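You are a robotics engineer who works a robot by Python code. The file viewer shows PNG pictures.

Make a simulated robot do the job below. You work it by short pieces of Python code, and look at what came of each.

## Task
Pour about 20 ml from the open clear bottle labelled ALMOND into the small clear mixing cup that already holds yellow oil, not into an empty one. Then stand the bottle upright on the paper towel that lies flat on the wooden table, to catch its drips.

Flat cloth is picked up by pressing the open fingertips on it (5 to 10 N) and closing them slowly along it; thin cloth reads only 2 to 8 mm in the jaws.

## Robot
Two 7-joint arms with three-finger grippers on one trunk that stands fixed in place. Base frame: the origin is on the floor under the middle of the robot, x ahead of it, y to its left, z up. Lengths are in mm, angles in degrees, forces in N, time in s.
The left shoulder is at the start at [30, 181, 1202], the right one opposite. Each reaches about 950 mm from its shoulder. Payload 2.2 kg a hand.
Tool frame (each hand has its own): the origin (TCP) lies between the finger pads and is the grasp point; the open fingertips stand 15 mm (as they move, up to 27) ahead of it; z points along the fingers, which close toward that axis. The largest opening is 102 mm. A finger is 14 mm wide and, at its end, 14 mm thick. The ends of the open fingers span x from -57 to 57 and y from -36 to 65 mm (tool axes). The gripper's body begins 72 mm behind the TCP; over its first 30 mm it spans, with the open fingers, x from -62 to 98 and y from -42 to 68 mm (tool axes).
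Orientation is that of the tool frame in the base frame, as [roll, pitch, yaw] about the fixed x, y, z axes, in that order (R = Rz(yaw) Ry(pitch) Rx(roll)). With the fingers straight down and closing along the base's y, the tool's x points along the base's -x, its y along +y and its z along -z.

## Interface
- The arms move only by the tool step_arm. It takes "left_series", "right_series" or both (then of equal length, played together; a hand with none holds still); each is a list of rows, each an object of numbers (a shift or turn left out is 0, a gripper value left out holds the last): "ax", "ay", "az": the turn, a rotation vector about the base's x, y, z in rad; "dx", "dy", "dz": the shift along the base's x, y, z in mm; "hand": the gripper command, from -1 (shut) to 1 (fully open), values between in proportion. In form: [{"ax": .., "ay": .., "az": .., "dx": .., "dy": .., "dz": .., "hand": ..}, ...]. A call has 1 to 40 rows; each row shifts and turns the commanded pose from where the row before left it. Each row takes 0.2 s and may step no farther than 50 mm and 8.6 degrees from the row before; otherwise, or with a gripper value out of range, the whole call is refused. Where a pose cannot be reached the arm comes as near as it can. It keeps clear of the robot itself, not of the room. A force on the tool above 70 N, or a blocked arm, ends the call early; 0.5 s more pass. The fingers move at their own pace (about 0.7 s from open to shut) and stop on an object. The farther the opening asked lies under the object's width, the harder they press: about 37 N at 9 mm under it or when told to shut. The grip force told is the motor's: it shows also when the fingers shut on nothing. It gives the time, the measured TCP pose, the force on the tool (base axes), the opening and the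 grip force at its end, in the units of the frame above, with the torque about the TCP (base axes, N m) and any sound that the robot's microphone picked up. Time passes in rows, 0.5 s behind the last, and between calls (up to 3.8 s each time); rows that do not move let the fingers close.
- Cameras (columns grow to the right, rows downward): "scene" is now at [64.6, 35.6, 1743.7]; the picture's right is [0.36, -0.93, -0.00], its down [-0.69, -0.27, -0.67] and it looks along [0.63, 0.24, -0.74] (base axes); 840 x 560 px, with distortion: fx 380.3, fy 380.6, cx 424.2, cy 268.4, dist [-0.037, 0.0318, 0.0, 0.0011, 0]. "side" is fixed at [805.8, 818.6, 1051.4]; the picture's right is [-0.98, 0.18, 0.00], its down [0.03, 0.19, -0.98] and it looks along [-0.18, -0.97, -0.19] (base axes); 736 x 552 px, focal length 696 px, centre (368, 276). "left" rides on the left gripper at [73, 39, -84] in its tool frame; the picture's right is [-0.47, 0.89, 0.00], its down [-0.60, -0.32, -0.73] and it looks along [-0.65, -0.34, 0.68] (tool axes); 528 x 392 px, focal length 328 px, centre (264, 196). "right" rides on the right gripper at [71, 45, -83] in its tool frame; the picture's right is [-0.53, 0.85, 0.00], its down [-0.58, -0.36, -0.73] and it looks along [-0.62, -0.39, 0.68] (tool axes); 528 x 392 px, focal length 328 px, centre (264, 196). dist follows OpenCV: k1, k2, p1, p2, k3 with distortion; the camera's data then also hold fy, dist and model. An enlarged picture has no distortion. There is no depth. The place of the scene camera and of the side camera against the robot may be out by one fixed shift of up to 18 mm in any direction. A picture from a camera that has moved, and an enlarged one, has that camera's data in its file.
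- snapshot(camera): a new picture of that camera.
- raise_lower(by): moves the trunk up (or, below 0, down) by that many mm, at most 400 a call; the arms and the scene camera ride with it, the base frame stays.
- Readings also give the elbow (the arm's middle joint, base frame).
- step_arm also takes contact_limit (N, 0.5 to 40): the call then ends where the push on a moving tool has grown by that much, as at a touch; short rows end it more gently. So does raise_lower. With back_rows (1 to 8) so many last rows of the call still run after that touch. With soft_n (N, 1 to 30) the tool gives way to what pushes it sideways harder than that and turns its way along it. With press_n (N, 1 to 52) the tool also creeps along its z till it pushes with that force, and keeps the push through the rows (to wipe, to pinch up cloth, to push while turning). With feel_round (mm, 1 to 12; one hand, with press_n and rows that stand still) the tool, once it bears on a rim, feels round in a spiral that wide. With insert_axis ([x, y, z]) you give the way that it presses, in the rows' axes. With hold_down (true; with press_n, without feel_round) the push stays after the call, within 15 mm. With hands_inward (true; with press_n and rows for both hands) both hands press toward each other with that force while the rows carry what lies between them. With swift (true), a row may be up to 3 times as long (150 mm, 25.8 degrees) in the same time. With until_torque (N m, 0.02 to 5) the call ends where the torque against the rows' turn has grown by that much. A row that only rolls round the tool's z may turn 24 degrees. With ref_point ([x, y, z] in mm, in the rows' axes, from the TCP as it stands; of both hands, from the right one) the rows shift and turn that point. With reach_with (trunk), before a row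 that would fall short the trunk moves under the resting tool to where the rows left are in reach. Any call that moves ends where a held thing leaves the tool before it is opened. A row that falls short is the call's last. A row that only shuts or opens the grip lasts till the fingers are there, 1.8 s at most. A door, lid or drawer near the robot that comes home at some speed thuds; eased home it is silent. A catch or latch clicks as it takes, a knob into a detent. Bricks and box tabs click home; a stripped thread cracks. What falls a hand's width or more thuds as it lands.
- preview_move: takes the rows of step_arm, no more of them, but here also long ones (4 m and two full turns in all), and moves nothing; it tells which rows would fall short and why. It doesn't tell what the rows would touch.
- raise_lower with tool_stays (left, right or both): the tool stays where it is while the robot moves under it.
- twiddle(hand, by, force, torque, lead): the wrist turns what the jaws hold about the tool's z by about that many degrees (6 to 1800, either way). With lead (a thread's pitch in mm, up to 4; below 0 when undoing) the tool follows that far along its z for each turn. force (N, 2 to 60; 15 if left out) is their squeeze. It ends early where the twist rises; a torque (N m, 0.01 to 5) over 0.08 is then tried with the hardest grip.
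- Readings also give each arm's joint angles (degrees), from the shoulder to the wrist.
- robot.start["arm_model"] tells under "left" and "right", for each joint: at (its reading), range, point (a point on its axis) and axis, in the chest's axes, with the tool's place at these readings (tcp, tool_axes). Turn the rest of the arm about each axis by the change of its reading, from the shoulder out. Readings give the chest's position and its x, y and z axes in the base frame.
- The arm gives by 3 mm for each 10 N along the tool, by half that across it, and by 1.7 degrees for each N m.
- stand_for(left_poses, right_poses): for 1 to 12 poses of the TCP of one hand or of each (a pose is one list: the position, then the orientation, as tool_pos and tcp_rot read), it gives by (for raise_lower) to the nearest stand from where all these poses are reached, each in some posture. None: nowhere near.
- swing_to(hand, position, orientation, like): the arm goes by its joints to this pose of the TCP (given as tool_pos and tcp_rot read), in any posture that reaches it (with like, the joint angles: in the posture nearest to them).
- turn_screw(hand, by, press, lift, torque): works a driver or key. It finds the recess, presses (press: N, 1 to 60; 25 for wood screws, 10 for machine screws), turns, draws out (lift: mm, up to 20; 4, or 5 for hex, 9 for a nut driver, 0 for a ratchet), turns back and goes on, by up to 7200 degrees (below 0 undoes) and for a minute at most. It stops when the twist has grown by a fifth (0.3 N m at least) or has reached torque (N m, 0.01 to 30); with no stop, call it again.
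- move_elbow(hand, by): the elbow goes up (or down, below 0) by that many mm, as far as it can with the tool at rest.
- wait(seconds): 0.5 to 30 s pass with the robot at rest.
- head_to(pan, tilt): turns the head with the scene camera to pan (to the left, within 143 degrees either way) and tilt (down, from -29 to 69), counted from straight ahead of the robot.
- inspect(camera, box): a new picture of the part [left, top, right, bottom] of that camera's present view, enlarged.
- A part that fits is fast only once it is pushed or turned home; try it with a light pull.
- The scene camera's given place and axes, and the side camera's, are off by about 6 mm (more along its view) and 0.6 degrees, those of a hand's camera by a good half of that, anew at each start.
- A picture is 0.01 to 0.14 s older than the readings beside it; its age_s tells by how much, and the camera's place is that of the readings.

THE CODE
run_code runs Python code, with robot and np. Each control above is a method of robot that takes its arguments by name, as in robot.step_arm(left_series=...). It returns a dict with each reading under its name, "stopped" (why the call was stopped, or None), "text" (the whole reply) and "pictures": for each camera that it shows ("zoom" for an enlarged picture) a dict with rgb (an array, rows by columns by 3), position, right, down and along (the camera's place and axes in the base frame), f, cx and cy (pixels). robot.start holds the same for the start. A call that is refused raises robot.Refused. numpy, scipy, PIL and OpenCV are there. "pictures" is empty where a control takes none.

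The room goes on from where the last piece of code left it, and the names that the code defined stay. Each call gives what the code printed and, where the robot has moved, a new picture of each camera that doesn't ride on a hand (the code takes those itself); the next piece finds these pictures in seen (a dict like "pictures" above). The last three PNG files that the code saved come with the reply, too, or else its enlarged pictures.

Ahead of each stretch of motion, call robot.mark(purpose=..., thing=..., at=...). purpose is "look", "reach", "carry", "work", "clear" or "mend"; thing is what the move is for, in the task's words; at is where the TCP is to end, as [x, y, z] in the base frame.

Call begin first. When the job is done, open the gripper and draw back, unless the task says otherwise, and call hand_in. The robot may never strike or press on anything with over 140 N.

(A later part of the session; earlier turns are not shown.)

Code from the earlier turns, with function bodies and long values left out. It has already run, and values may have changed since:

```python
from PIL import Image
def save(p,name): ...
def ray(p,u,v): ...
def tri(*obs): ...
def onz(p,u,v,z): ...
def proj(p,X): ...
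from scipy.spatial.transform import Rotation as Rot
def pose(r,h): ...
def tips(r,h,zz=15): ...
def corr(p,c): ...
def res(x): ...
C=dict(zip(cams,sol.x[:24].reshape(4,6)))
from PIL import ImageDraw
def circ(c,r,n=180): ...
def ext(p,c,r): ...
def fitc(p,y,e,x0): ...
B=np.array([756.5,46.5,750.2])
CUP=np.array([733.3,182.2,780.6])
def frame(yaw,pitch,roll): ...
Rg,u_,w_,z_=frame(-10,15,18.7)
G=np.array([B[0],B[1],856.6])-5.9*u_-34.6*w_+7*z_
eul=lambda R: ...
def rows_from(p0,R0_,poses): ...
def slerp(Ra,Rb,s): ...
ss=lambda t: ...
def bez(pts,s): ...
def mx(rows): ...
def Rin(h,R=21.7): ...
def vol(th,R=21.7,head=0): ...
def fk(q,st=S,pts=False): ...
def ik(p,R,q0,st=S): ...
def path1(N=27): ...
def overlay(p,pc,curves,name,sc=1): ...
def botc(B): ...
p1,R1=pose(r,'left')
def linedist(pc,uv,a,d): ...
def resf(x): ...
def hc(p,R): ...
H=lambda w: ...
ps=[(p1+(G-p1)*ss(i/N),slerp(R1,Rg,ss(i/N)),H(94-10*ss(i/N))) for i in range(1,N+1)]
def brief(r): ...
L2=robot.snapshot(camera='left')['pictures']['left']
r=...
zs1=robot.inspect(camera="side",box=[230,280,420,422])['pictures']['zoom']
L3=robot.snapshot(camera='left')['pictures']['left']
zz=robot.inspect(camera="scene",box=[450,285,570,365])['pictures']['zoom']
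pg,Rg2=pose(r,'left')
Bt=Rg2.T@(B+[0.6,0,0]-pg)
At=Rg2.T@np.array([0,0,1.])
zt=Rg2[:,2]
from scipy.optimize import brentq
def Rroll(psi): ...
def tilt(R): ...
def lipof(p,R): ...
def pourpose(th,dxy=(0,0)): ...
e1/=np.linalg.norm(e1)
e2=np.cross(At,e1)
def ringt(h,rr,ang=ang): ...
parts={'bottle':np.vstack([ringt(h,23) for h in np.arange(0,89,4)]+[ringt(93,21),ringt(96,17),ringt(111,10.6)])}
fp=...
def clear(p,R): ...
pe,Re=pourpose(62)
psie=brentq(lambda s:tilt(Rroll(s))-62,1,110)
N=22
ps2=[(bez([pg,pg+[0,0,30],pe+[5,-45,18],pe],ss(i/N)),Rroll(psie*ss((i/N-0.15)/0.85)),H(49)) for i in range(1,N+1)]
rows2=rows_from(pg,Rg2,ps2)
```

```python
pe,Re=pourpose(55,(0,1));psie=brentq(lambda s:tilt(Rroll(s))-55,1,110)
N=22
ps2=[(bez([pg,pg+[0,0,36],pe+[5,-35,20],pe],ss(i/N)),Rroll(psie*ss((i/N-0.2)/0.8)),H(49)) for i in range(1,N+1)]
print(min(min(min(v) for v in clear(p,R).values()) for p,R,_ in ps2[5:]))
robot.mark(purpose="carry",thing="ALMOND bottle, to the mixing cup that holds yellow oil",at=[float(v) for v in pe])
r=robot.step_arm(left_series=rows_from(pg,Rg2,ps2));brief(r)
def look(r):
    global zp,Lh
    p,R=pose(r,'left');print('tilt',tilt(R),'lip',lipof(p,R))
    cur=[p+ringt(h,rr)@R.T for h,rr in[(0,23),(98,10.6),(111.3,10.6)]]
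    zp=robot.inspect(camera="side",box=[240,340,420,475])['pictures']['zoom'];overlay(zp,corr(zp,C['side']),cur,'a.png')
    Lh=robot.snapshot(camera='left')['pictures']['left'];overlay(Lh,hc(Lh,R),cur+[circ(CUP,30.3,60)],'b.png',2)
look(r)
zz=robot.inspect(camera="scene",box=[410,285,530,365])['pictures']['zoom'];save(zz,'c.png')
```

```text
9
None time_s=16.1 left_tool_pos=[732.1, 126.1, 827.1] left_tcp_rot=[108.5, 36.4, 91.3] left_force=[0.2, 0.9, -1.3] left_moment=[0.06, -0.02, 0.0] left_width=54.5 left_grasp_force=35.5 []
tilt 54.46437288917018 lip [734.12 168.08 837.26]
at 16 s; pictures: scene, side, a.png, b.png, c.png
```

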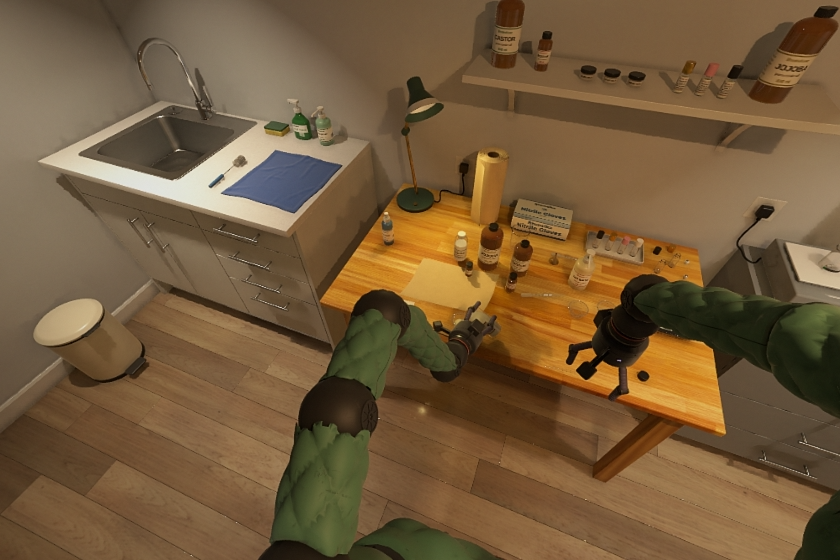

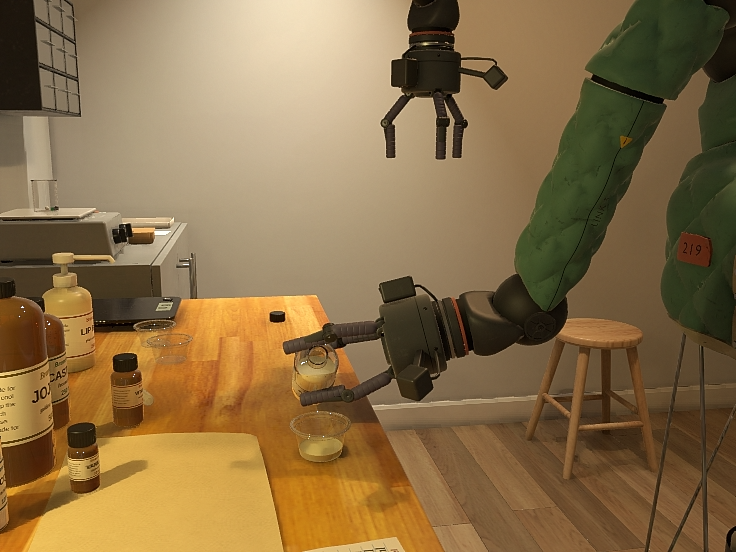

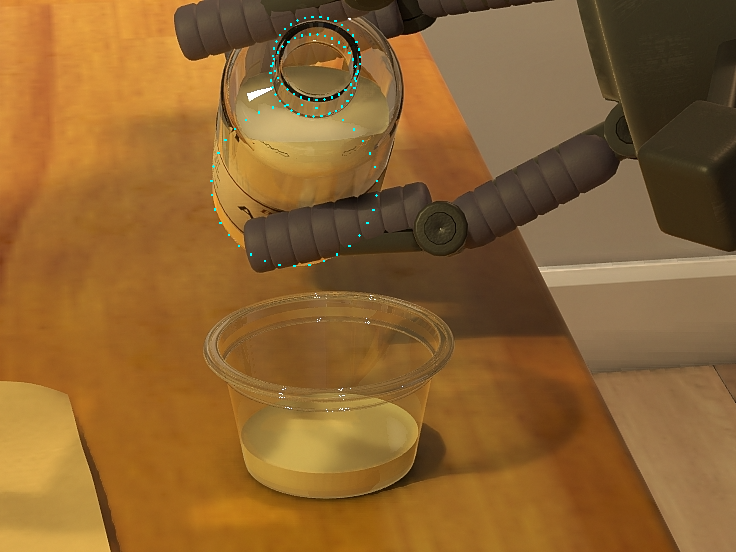

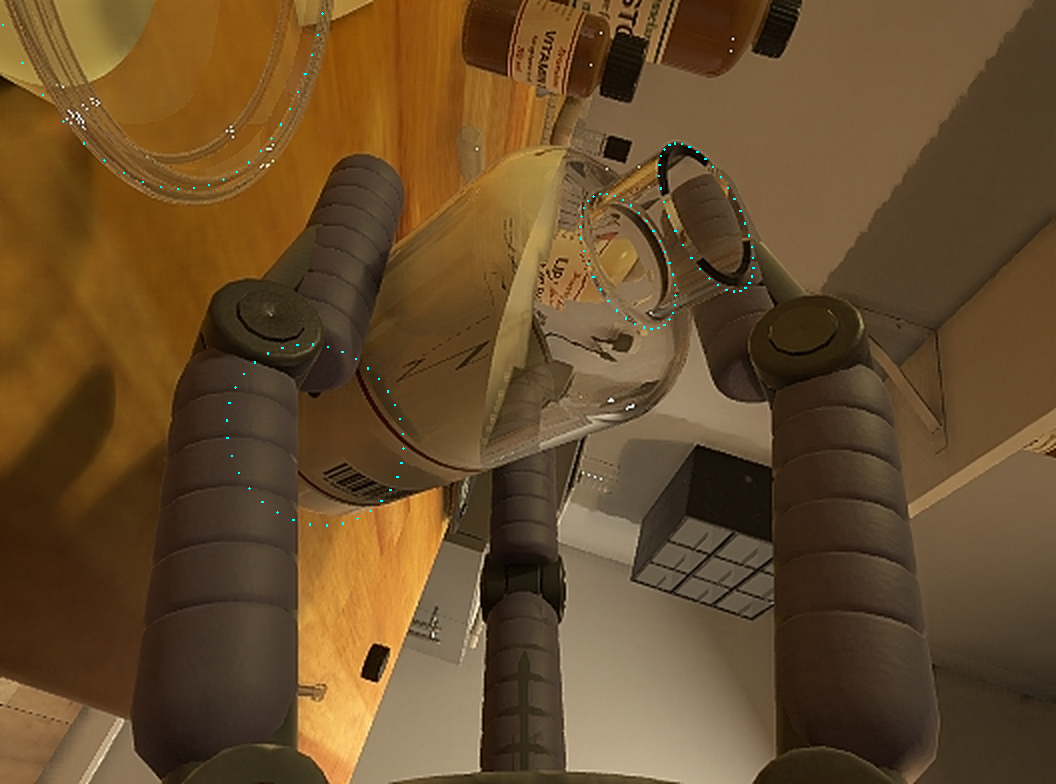

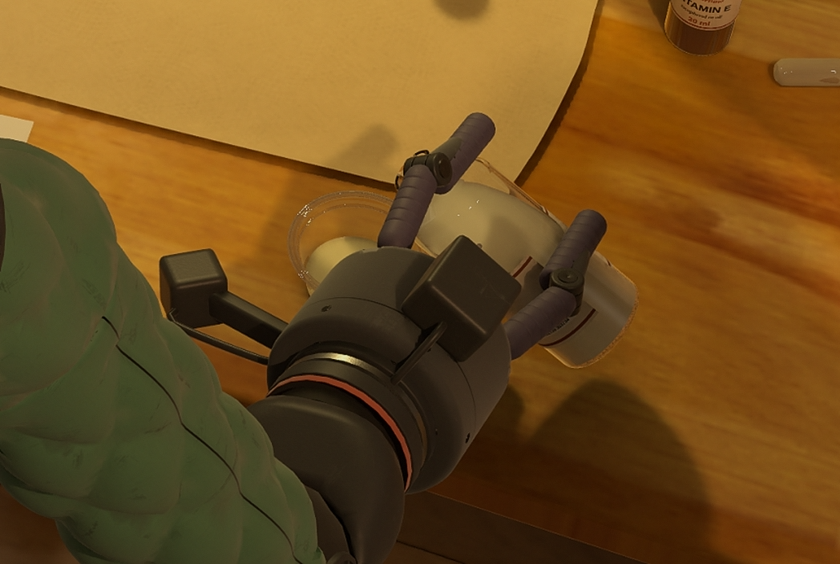

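```python
cur=(pe.copy(),Re.copy());thc=55
def tilt_to(th,N,hold=0,ease=True):
    global cur,thc
    ps=[pourpose(thc+(th-thc)*(ss(i/N) if ease else i/N),(0,-1)) for i in range(1,N+1)];ps+=[ps[-1]]*hold
    r=robot.step_arm(left_series=rows_from(*cur,ps));cur=ps[-1];thc=th;return r
robot.mark(purpose="work",thing="pour about 20 ml from the ALMOND bottle into the mixing cup with yellow oil",at=[float(v) for v in pourpose(79,(0,-1))[0]])
r=tilt_to(72,12);brief(r);look(r)
def cupvol(z):
    h=z-757.4;r0=21.3;r1=r0+0.175*h;return np.pi*h*(r0*r0+r0*r1+r1*r1)/3000
def cupview(name='c.png'):
    z=robot.inspect(camera="side",box=[275,400,367,470])['pictures']['zoom'];zc_=corr(z,C['side'])
    im=Image.fromarray(np.asarray(z['rgb']).astype(np.uint8));d=ImageDraw.Draw(im)
    for v in(0,5,10,15,20,25):
        zz=brentq(lambda q:cupvol(q)-v,750,790);uv=proj(zc_,circ([733.15,182.2,zz],21.46+0.175*(zz-757.4),720));u,vv=uv[uv[:,1].argmax()];vv+=2.3
        d.line([u-6,vv,u+6,vv],fill=(0,255,255));d.text((u+9,vv-5),str(v),fill=(0,255,255))
    im.save(name);return z
cupview();
```

```text
None time_s=18.8 left_tool_pos=[735.5, 129.9, 814.0] left_tcp_rot=[115.1, 53.1, 100.8] left_force=[-0.7, -0.7, -1.4] left_moment=[0.0, 0.0, -0.01] left_width=54.5 left_grasp_force=35.1 []
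tilt 71.56372817508971 lip [734.7  173.05 811.33]
at 19 s; pictures: scene, side, a.png, b.png, c.png
```

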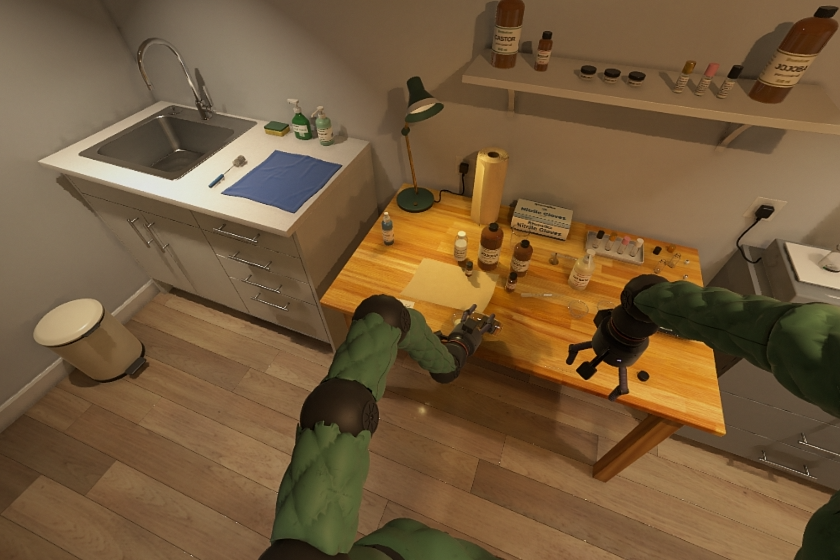

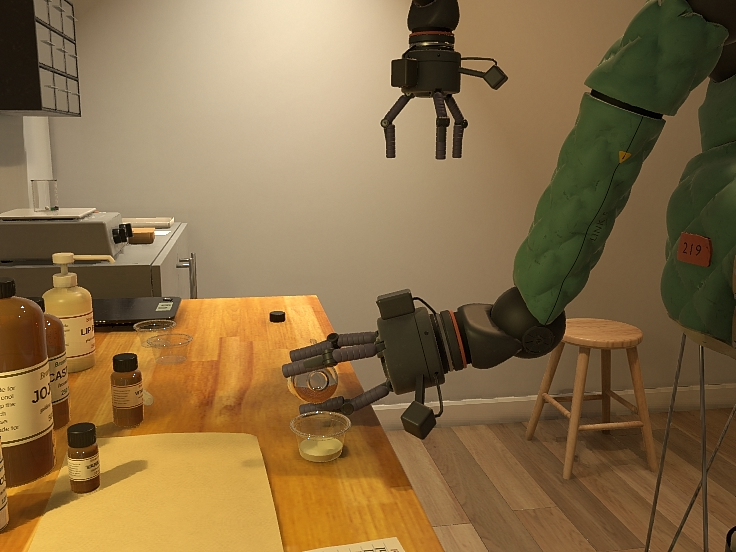

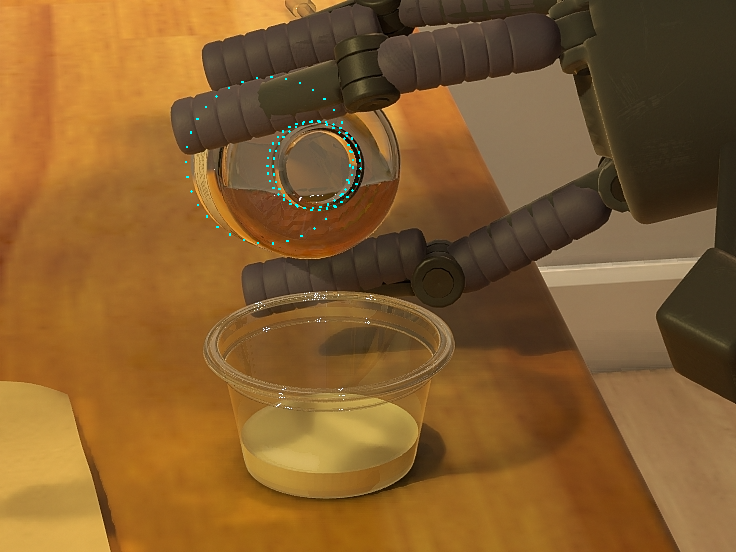

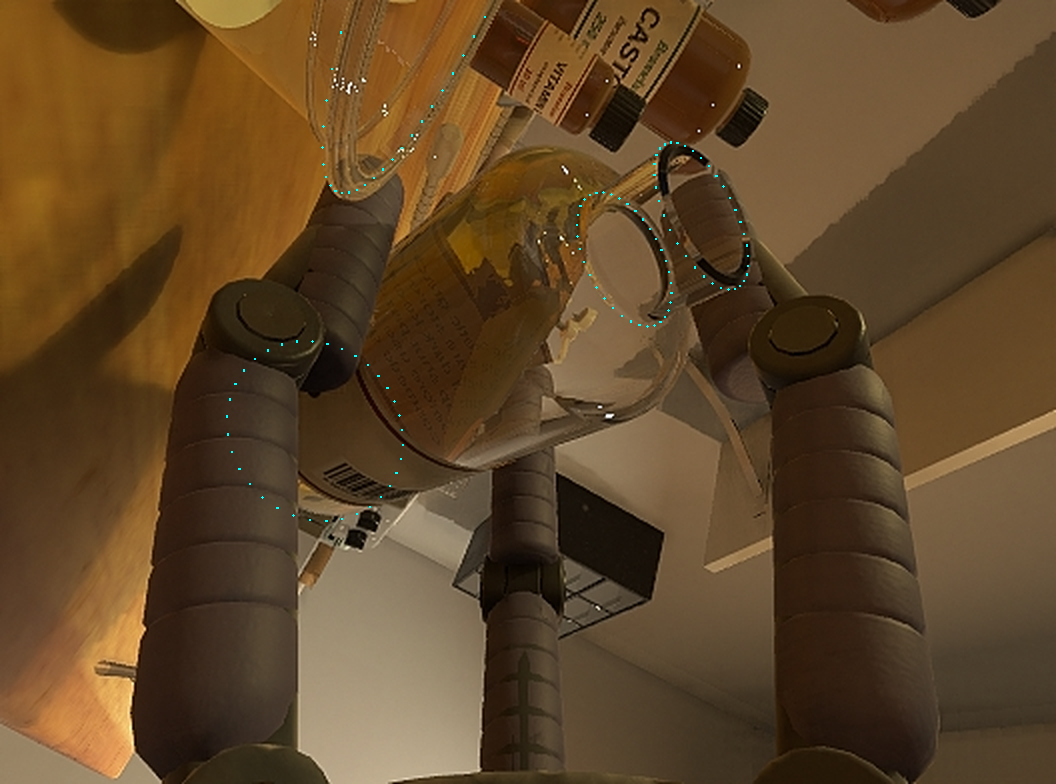

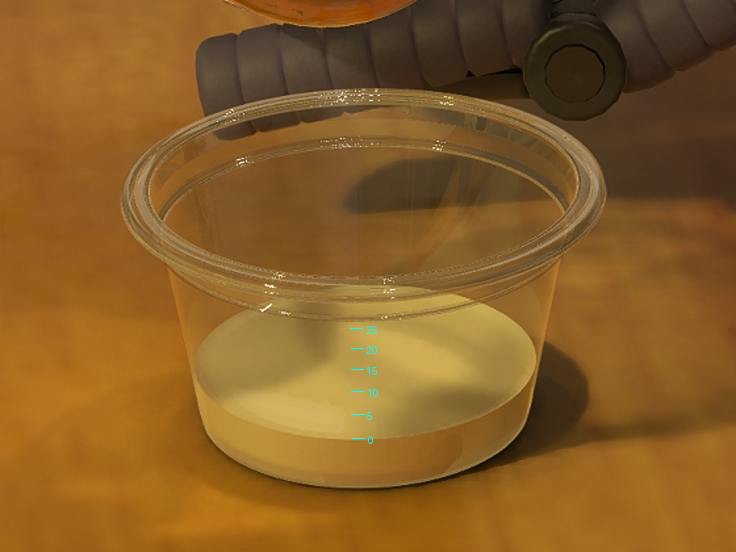

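```python
r=tilt_to(76.5,5);brief(r);look(r);cupview();
```

```text
None time_s=20.7 left_tool_pos=[734.5, 130.3, 815.0] left_tcp_rot=[118.4, 57.4, 104.5] left_force=[0.0, 0.1, -2.2] left_moment=[0.06, -0.03, 0.0] left_width=54.5 left_grasp_force=35.8 []
tilt 76.1410075647384 lip [733.08 173.09 808.89]
at 21 s; pictures: scene, side, a.png, b.png, c.png
```

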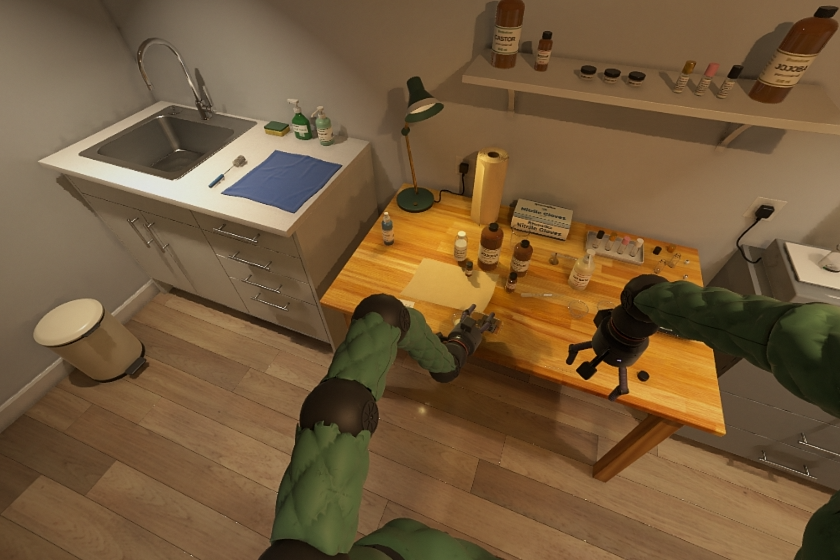

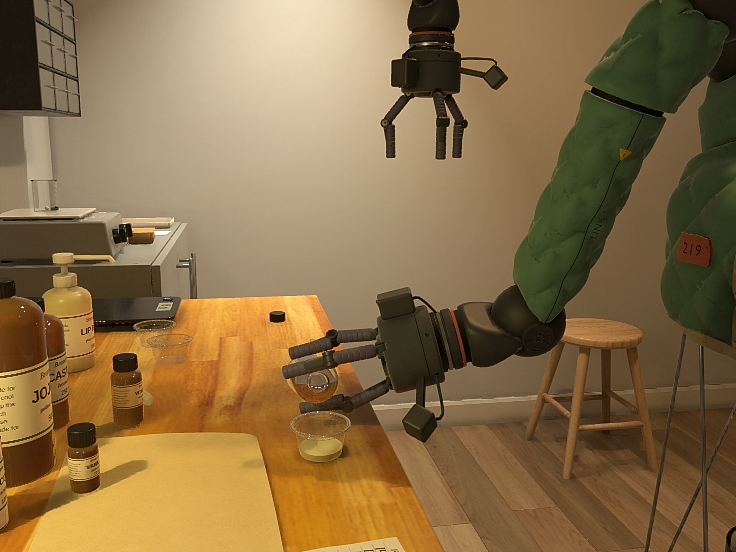

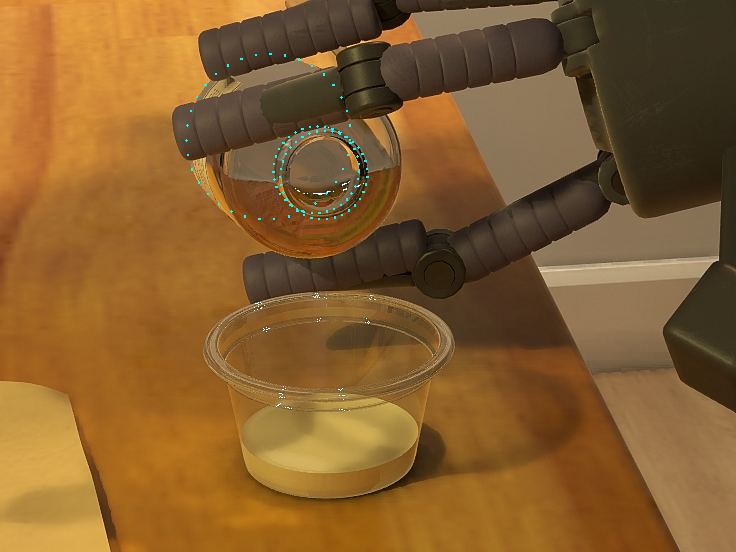

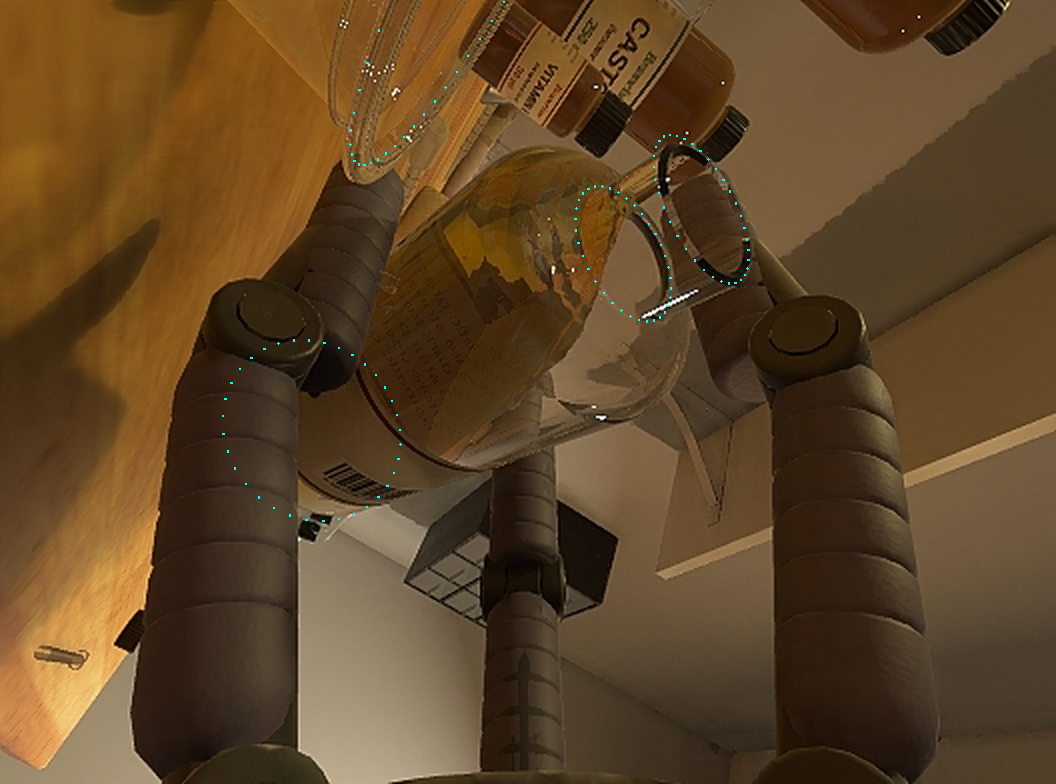

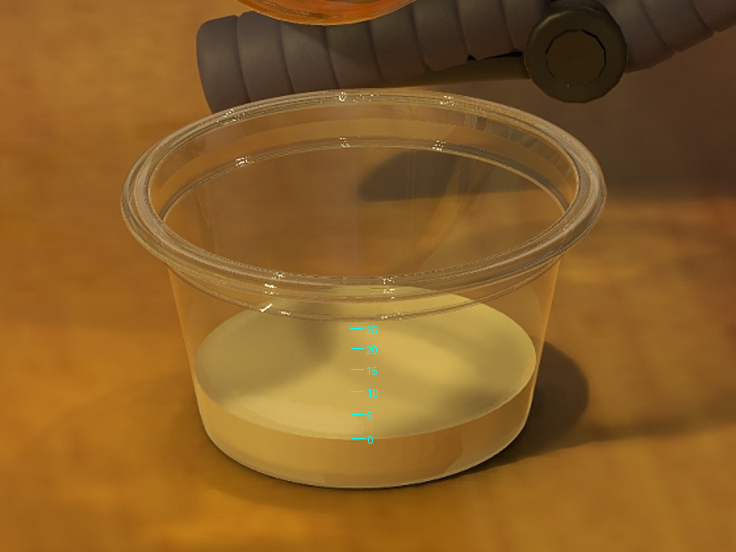

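```python
def look2(r):
    p,R=pose(r,'left');print('tilt',tilt(R),'lip',lipof(p,R))
    save(robot.inspect(camera="side",box=[255,360,395,470])['pictures']['zoom'],'a.png')
    save(robot.inspect(camera="left",box=[150,0,400,185])['pictures']['zoom'],'b.png')
    cupview()
r=tilt_to(79,4,hold=1);brief(r);look2(r)
```

```text
None time_s=22.2 left_tool_pos=[734.7, 129.5, 816.3] left_tcp_rot=[120.9, 60.0, 107.4] left_force=[0.2, 0.0, -1.1] left_moment=[0.03, -0.03, -0.01] left_width=54.5 left_grasp_force=35.9 []
tilt 78.97273788615381 lip [732.76 171.91 808.08]
at 23 s; pictures: scene, side, a.png, b.png, c.png
```

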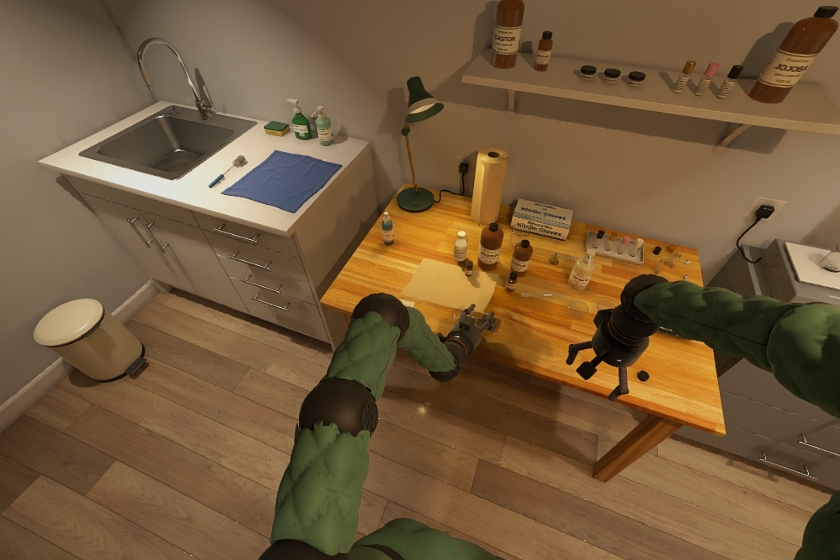

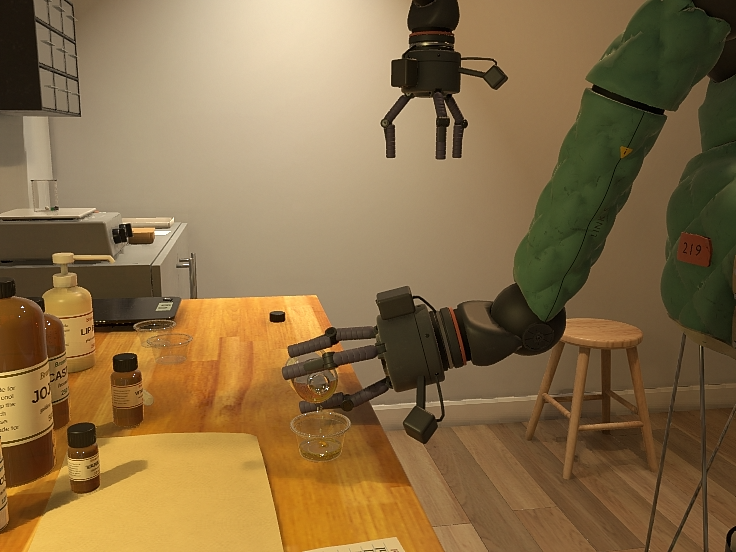

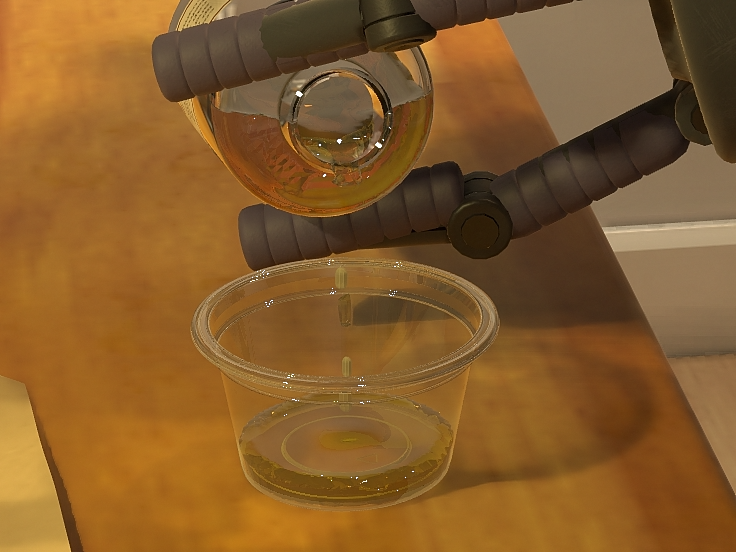

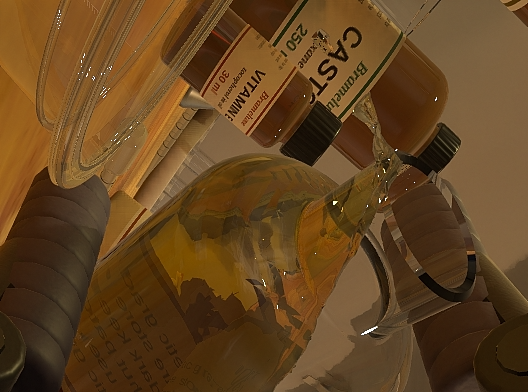

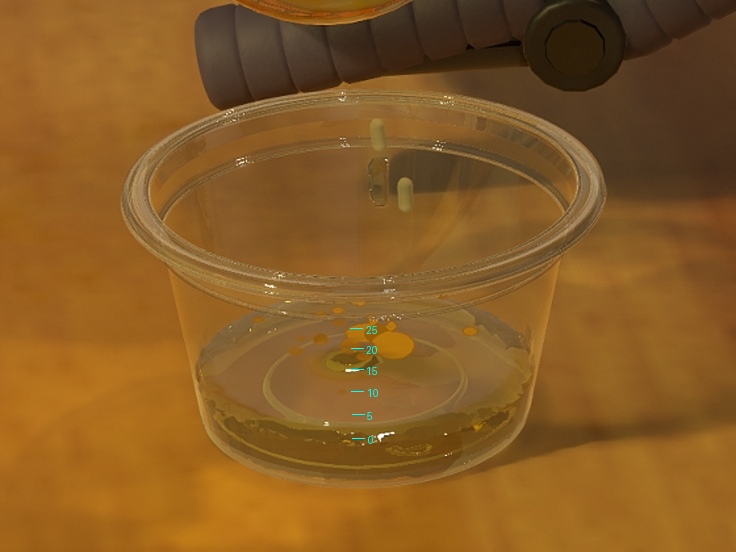

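```python
r=robot.wait(seconds=0.5);brief(r);look2(r)
```

```text
None time_s=27.3 left_tool_pos=[734.8, 129.7, 816.4] left_tcp_rot=[121.0, 60.0, 107.5] left_force=[-0.4, 1.1, -2.1] left_moment=[-0.01, 0.01, 0.02] left_width=54.5 left_grasp_force=35.5 []
tilt 78.98548077219202 lip [732.85 172.11 808.18]
at 28 s; pictures: scene, side, a.png, b.png, c.png
```

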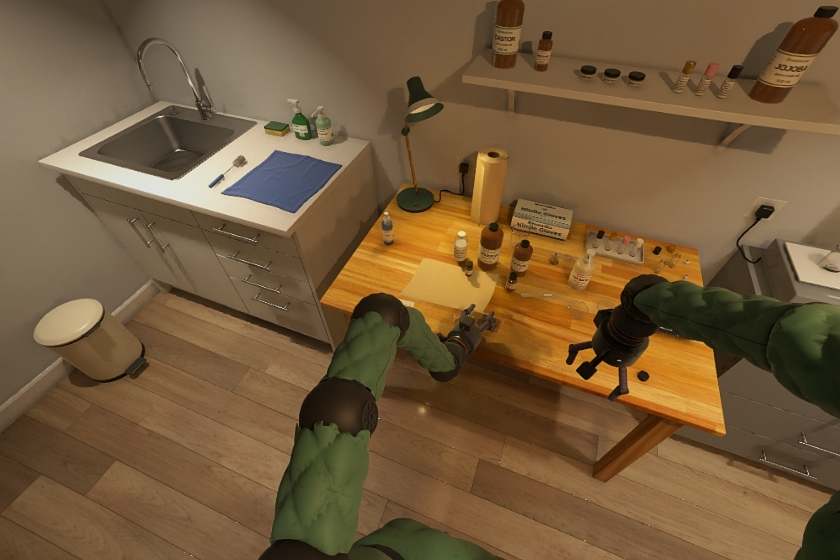

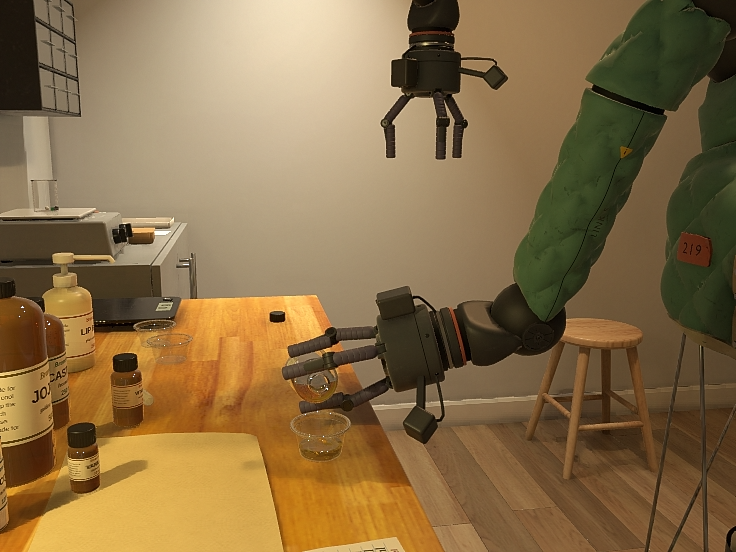

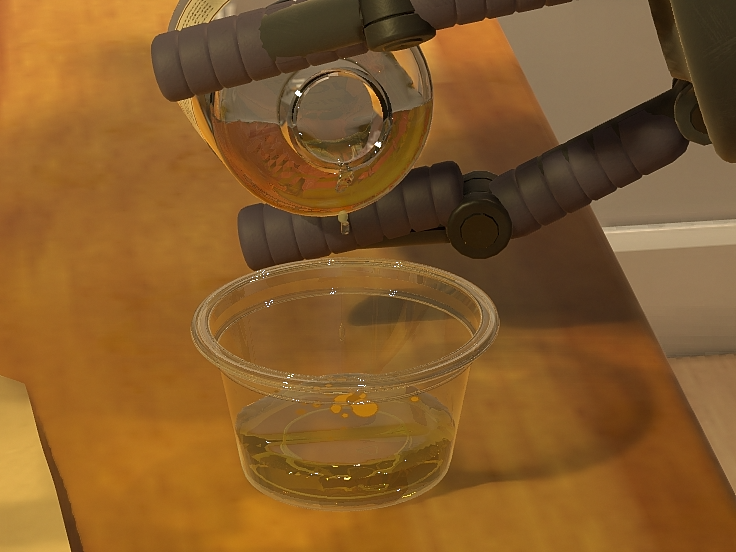

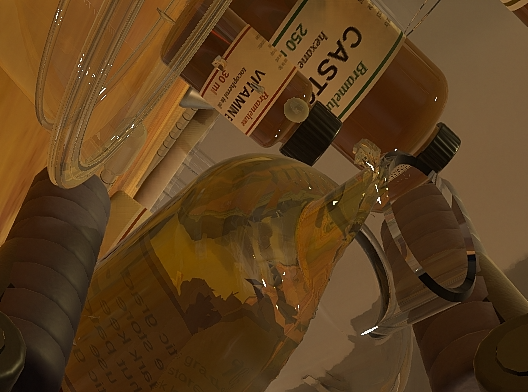

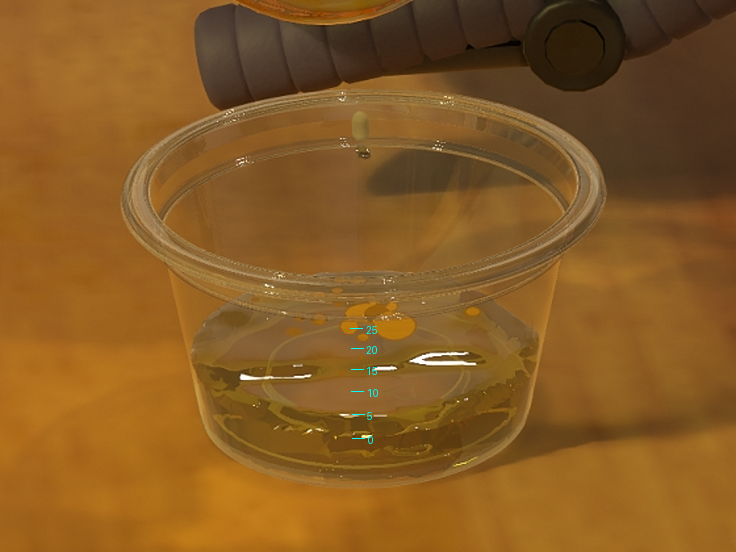

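```python
c0=cupview('d.png')
r=tilt_to(81.8,5,hold=5);brief(r);p,R=pose(r,'left');print(tilt(R),lipof(p,R))
save(robot.inspect(camera="side",box=[255,360,395,470])['pictures']['zoom'],'a.png');c1=cupview()
```

```text
None time_s=34.3 left_tool_pos=[735.4, 131.5, 820.6] left_tcp_rot=[123.5, 62.4, 110.7] left_force=[0.5, 0.3, -2.2] left_moment=[0.0, 0.01, -0.03] left_width=54.5 left_grasp_force=35.5 []
81.6235751882954 [732.74 173.45 810.43]
at 35 s; pictures: scene, side, d.png, a.png, c.png
```

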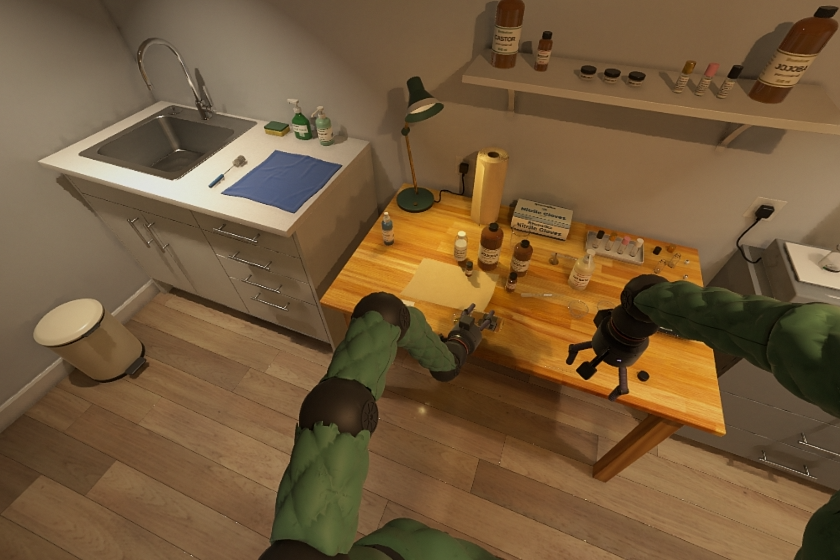

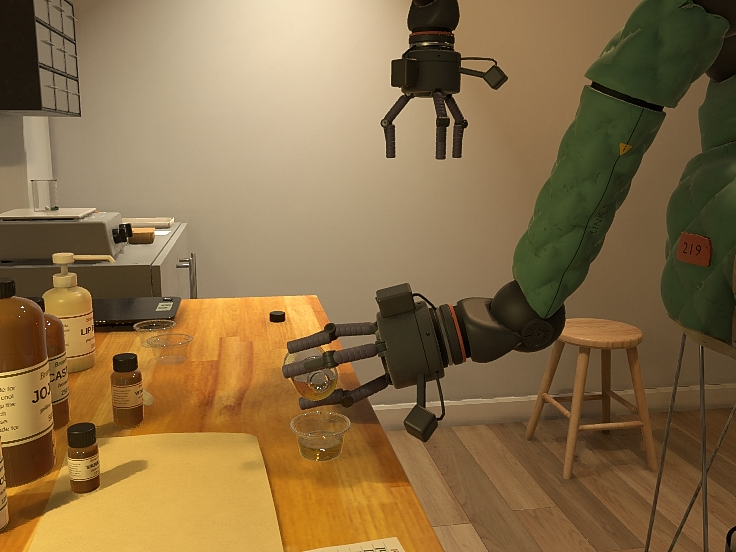

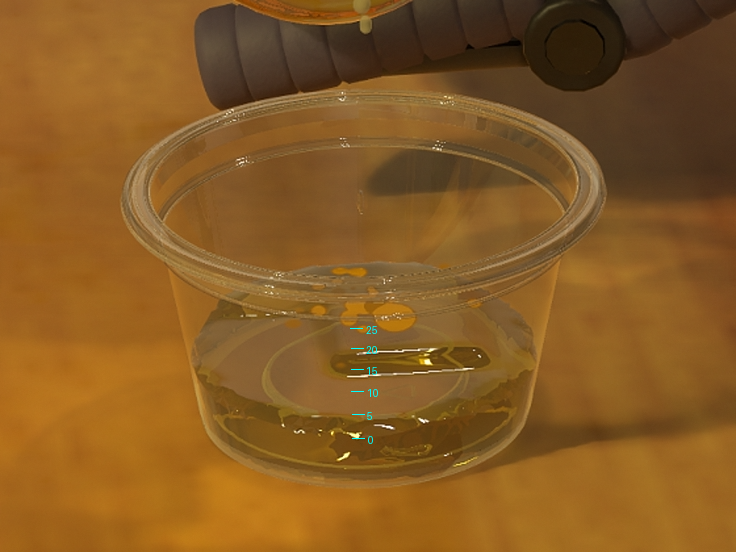

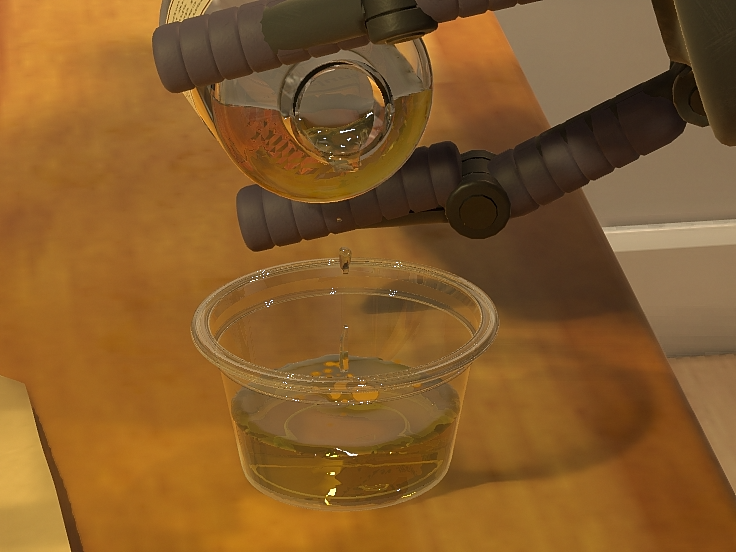

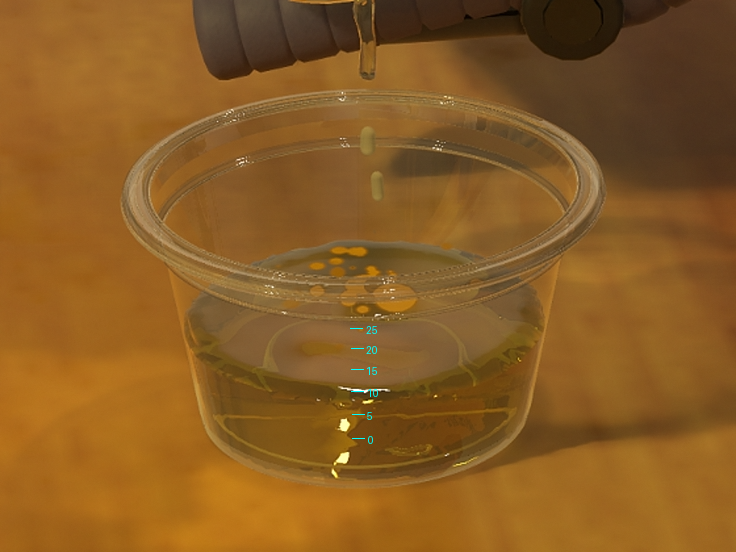

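```python
def spot(z):
    a=np.asarray(z['rgb']).astype(float)[170:300,338:360];d=(a[...,0]-a[...,2]).mean(1)
    idx=np.where(d>np.median(d[:25])+28)[0]
    return (170+idx[0]) if len(idx) else None
print('ref',spot(c0),spot(c1));v1=spot(c1)
ok=v1 is not None and abs(v1-249)<6
est=lambda z:(11+(v1-spot(z))/7.4*1.63) if ok and spot(z) is not None else None
z=cupview('a.png');e=est(z);print('now',e)
if e is None or e<17.5: r=tilt_to(82.7,3)
t0=r['time_s']
for i in range(8):
    z=cupview('b.png');e=est(z);print(r['time_s'],e)
    if (e is not None and e>=19.3) or r['time_s']-t0>4.5: break
    r=robot.wait(seconds=0.5)
r=tilt_to(64,8);brief(r)
z=cupview('c.png');print(est(z))
```

```text
ref 268 248
now 14.524324324324324
40.2 14.524324324324324
41.1 16.727027027027027
42.0 17.608108108108105
42.9 17.608108108108105
43.7 16.286486486486485
44.6 19.370270270270268
None time_s=47.0 left_tool_pos=[732.2, 126.6, 818.7] left_tcp_rot=[111.6, 45.8, 96.1] left_force=[0.3, 0.1, -2.3] left_moment=[0.04, 0.01, 0.0] left_width=54.5 left_grasp_force=35.6 []
17.167567567567566
at 47 s; pictures: scene, side, a.png, b.png, c.png
```

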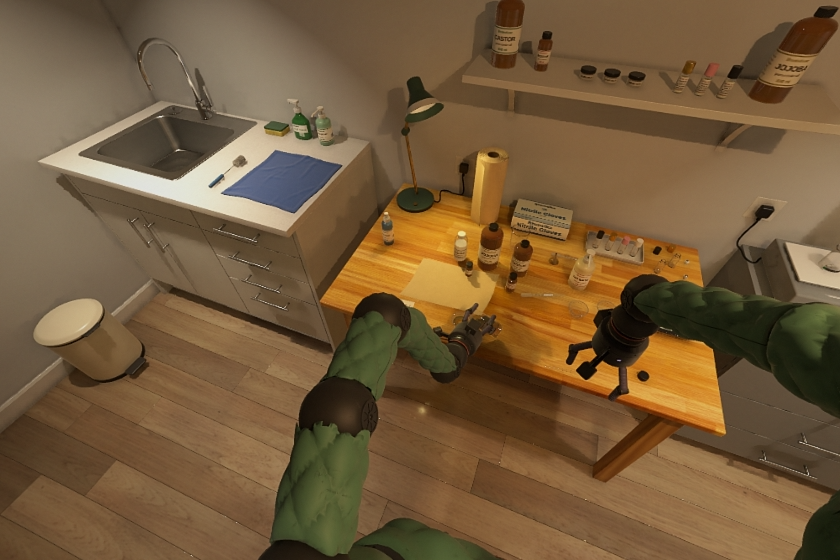

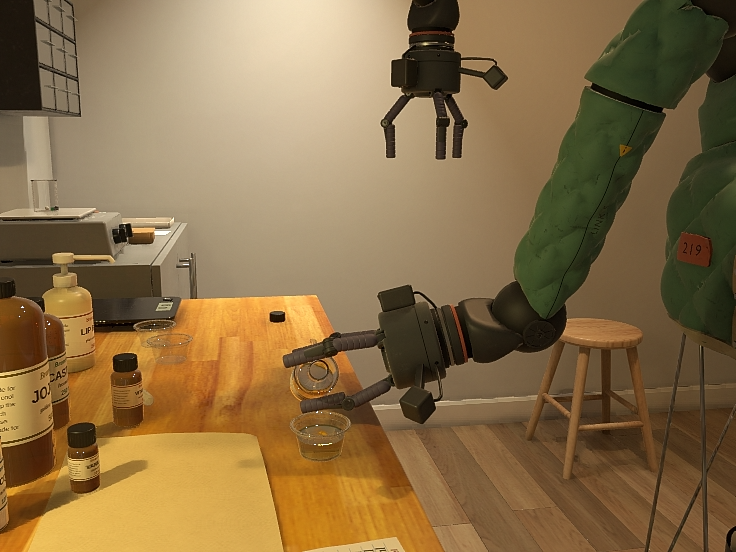

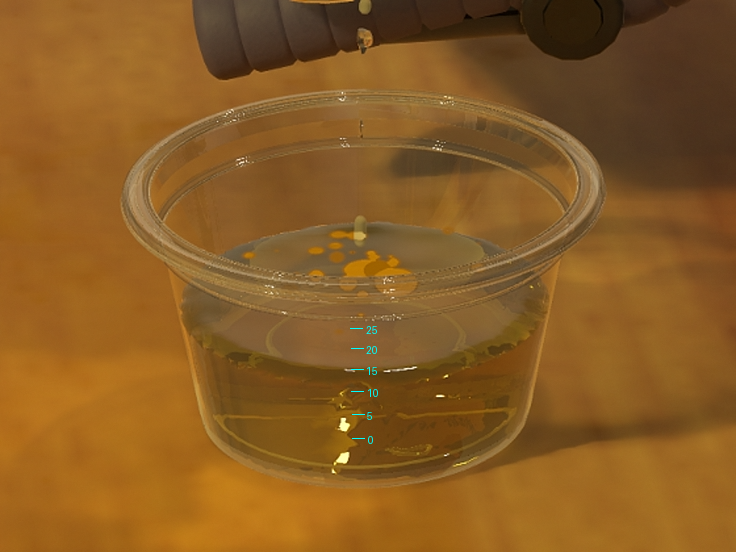

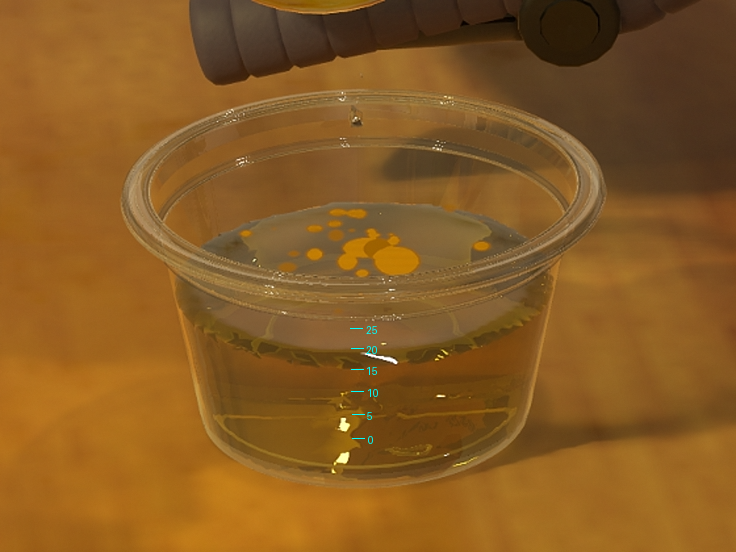

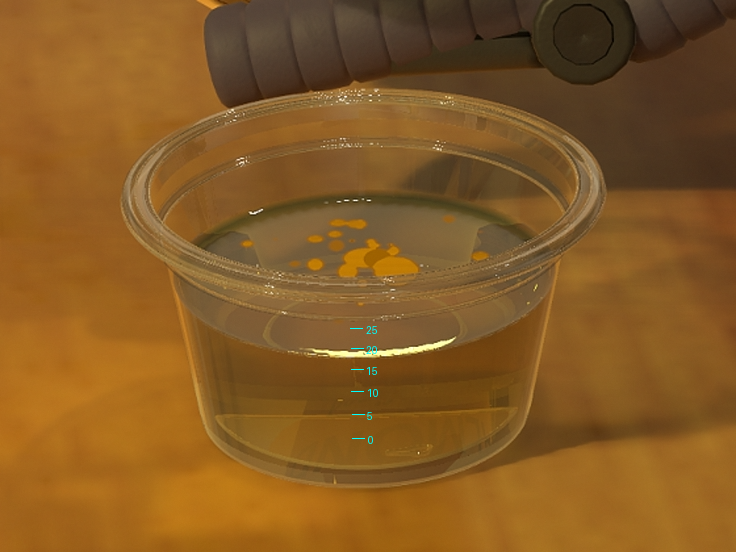

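```python
z=cupview('c.png');save(z,'b.png')
save(robot.inspect(camera="side",box=[240,335,420,475])['pictures']['zoom'],'a.png')
x,f=fitc(corr(z,C['side']),182.2,[178,554,193,356],[733,770,22]);print(x,f,cupvol(x[1]))
```

```text
[733.09 769.24  23.58] [-1.37  1.37  3.43 -3.21] 18.562121188120432
at 48 s; pictures: c.png, b.png, a.png
```

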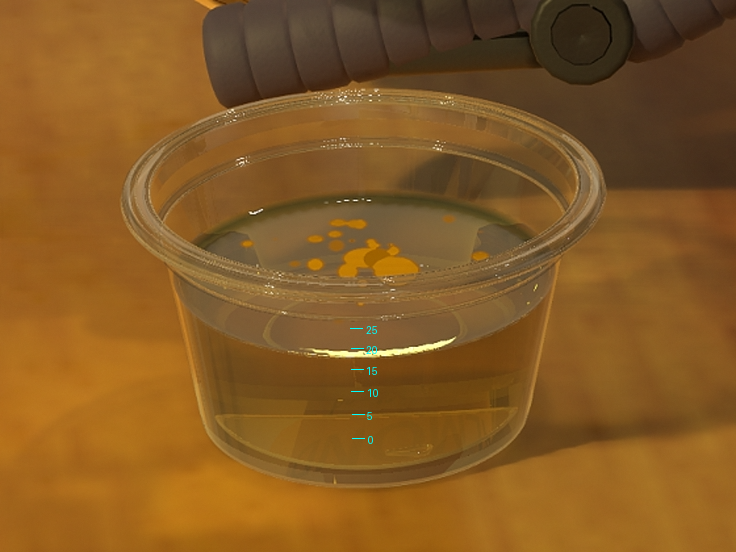

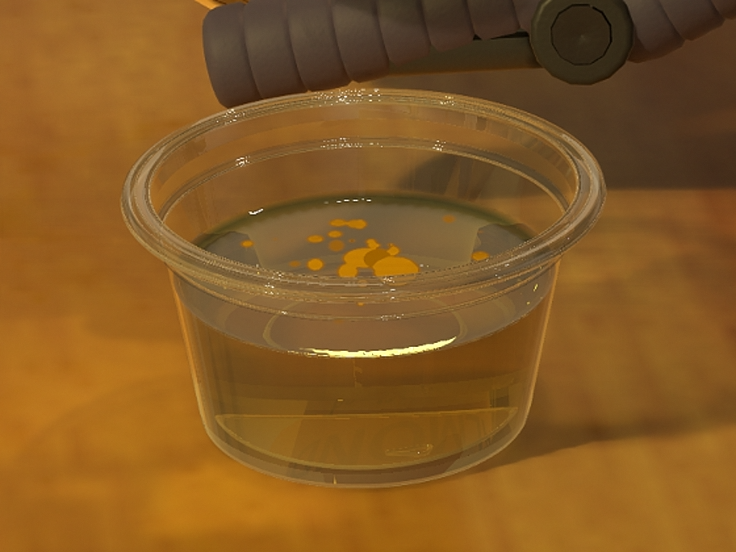

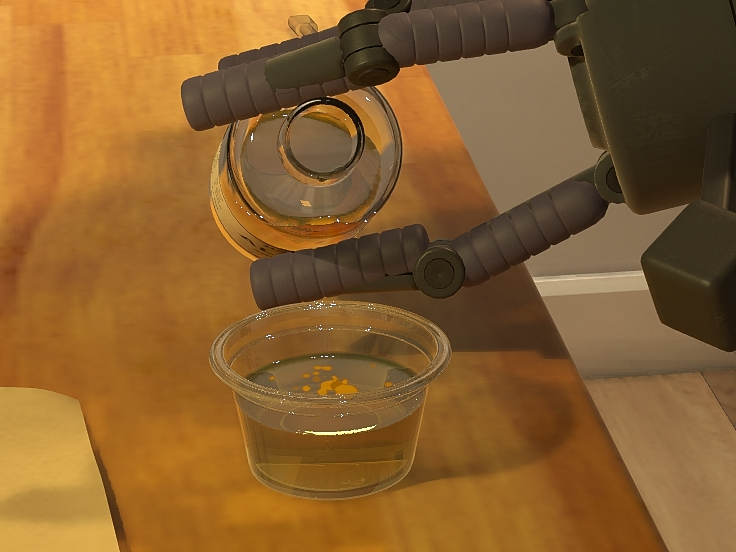

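```python
p,R=pose(r,'left')
Rz=lambda a:Rot.from_euler('z',a,degrees=True).as_matrix()
Rpl=Rz(13)@Rg2;BP=np.array([858,285,750.7]);PL=BP-Rpl@Bt
psi0=brentq(lambda s:tilt(Rroll(s))-tilt(R),1,110);dR=R@Rroll(psi0).T
N=28;ps3=[]
for i in range(1,N+1):
    t=i/N;k=ss(t/0.6)
    ps3.append((bez([p,p+[5,-20,85],p+[90,10,70],PL+[0,-10,65],PL+[0,0,7]],ss(t)),Rz(13*ss((t-0.2)/0.7))@slerp(dR,np.eye(3),k)@Rroll(psi0*(1-k))))
cl=[min(v[0] for v in clear(*q).values()) for q in ps3];ct=[min(v[1] for v in clear(*q).values()) for q in ps3];print(cl,ct)
rows3=rows_from(p,R,ps3);print(mx(rows3));t=robot.preview_move(left_series=rows3+[dict(dz=-10)])['text'];print(t)
assert min(cl)>=8 and min(ct)>=6 and t.startswith('every')
robot.mark(purpose="carry",thing="ALMOND bottle, to stand upright on the flat paper towel",at=[float(v) for v in PL])
r=robot.step_arm(left_series=rows3);brief(r);p,R=pose(r,'left');print(PL,R@At,p+R@Bt)
zp=robot.inspect(camera="side",box=[60,360,320,552])['pictures']['zoom'];overlay(zp,corr(zp,C['side']),[p+ringt(h,rr)@R.T for h,rr in[(0,23),(111.3,10.6)]],'a.png')
Lh=robot.snapshot(camera='left')['pictures']['left'];overlay(Lh,Lh,[],'b.png',2)
```

```text
[10, 10, 12, 16, 22, 30, 39, 42, 39, 33, 31, 31, 33, 37, 42, 49, 58, 67, 69, 68, 66, 65, 63, 60, 57, 55, 54, 53] [11, 13, 17, 21, 25, 30, 35, 40, 45, 49, 53, 56, 59, 60, 60, 59, 56, 52, 47, 42, 36, 30, 25, 19, 14, 11, 8, 7]
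(np.float64(16.557783438449718), np.float64(5.823680183696201))
every row is in reach
None time_s=54.6 left_tool_pos=[858.7, 278.5, 829.1] left_tcp_rot=[106.0, -18.0, 87.9] left_force=[0.6, 0.3, -2.6] left_moment=[-0.03, 0.03, 0.03] left_width=54.5 left_grasp_force=35.1 []
[856.94 278.91 821.9 ] [ 0. -0.  1.] [859.43 284.6  757.9 ]
at 55 s; pictures: scene, side, a.png, b.png
```

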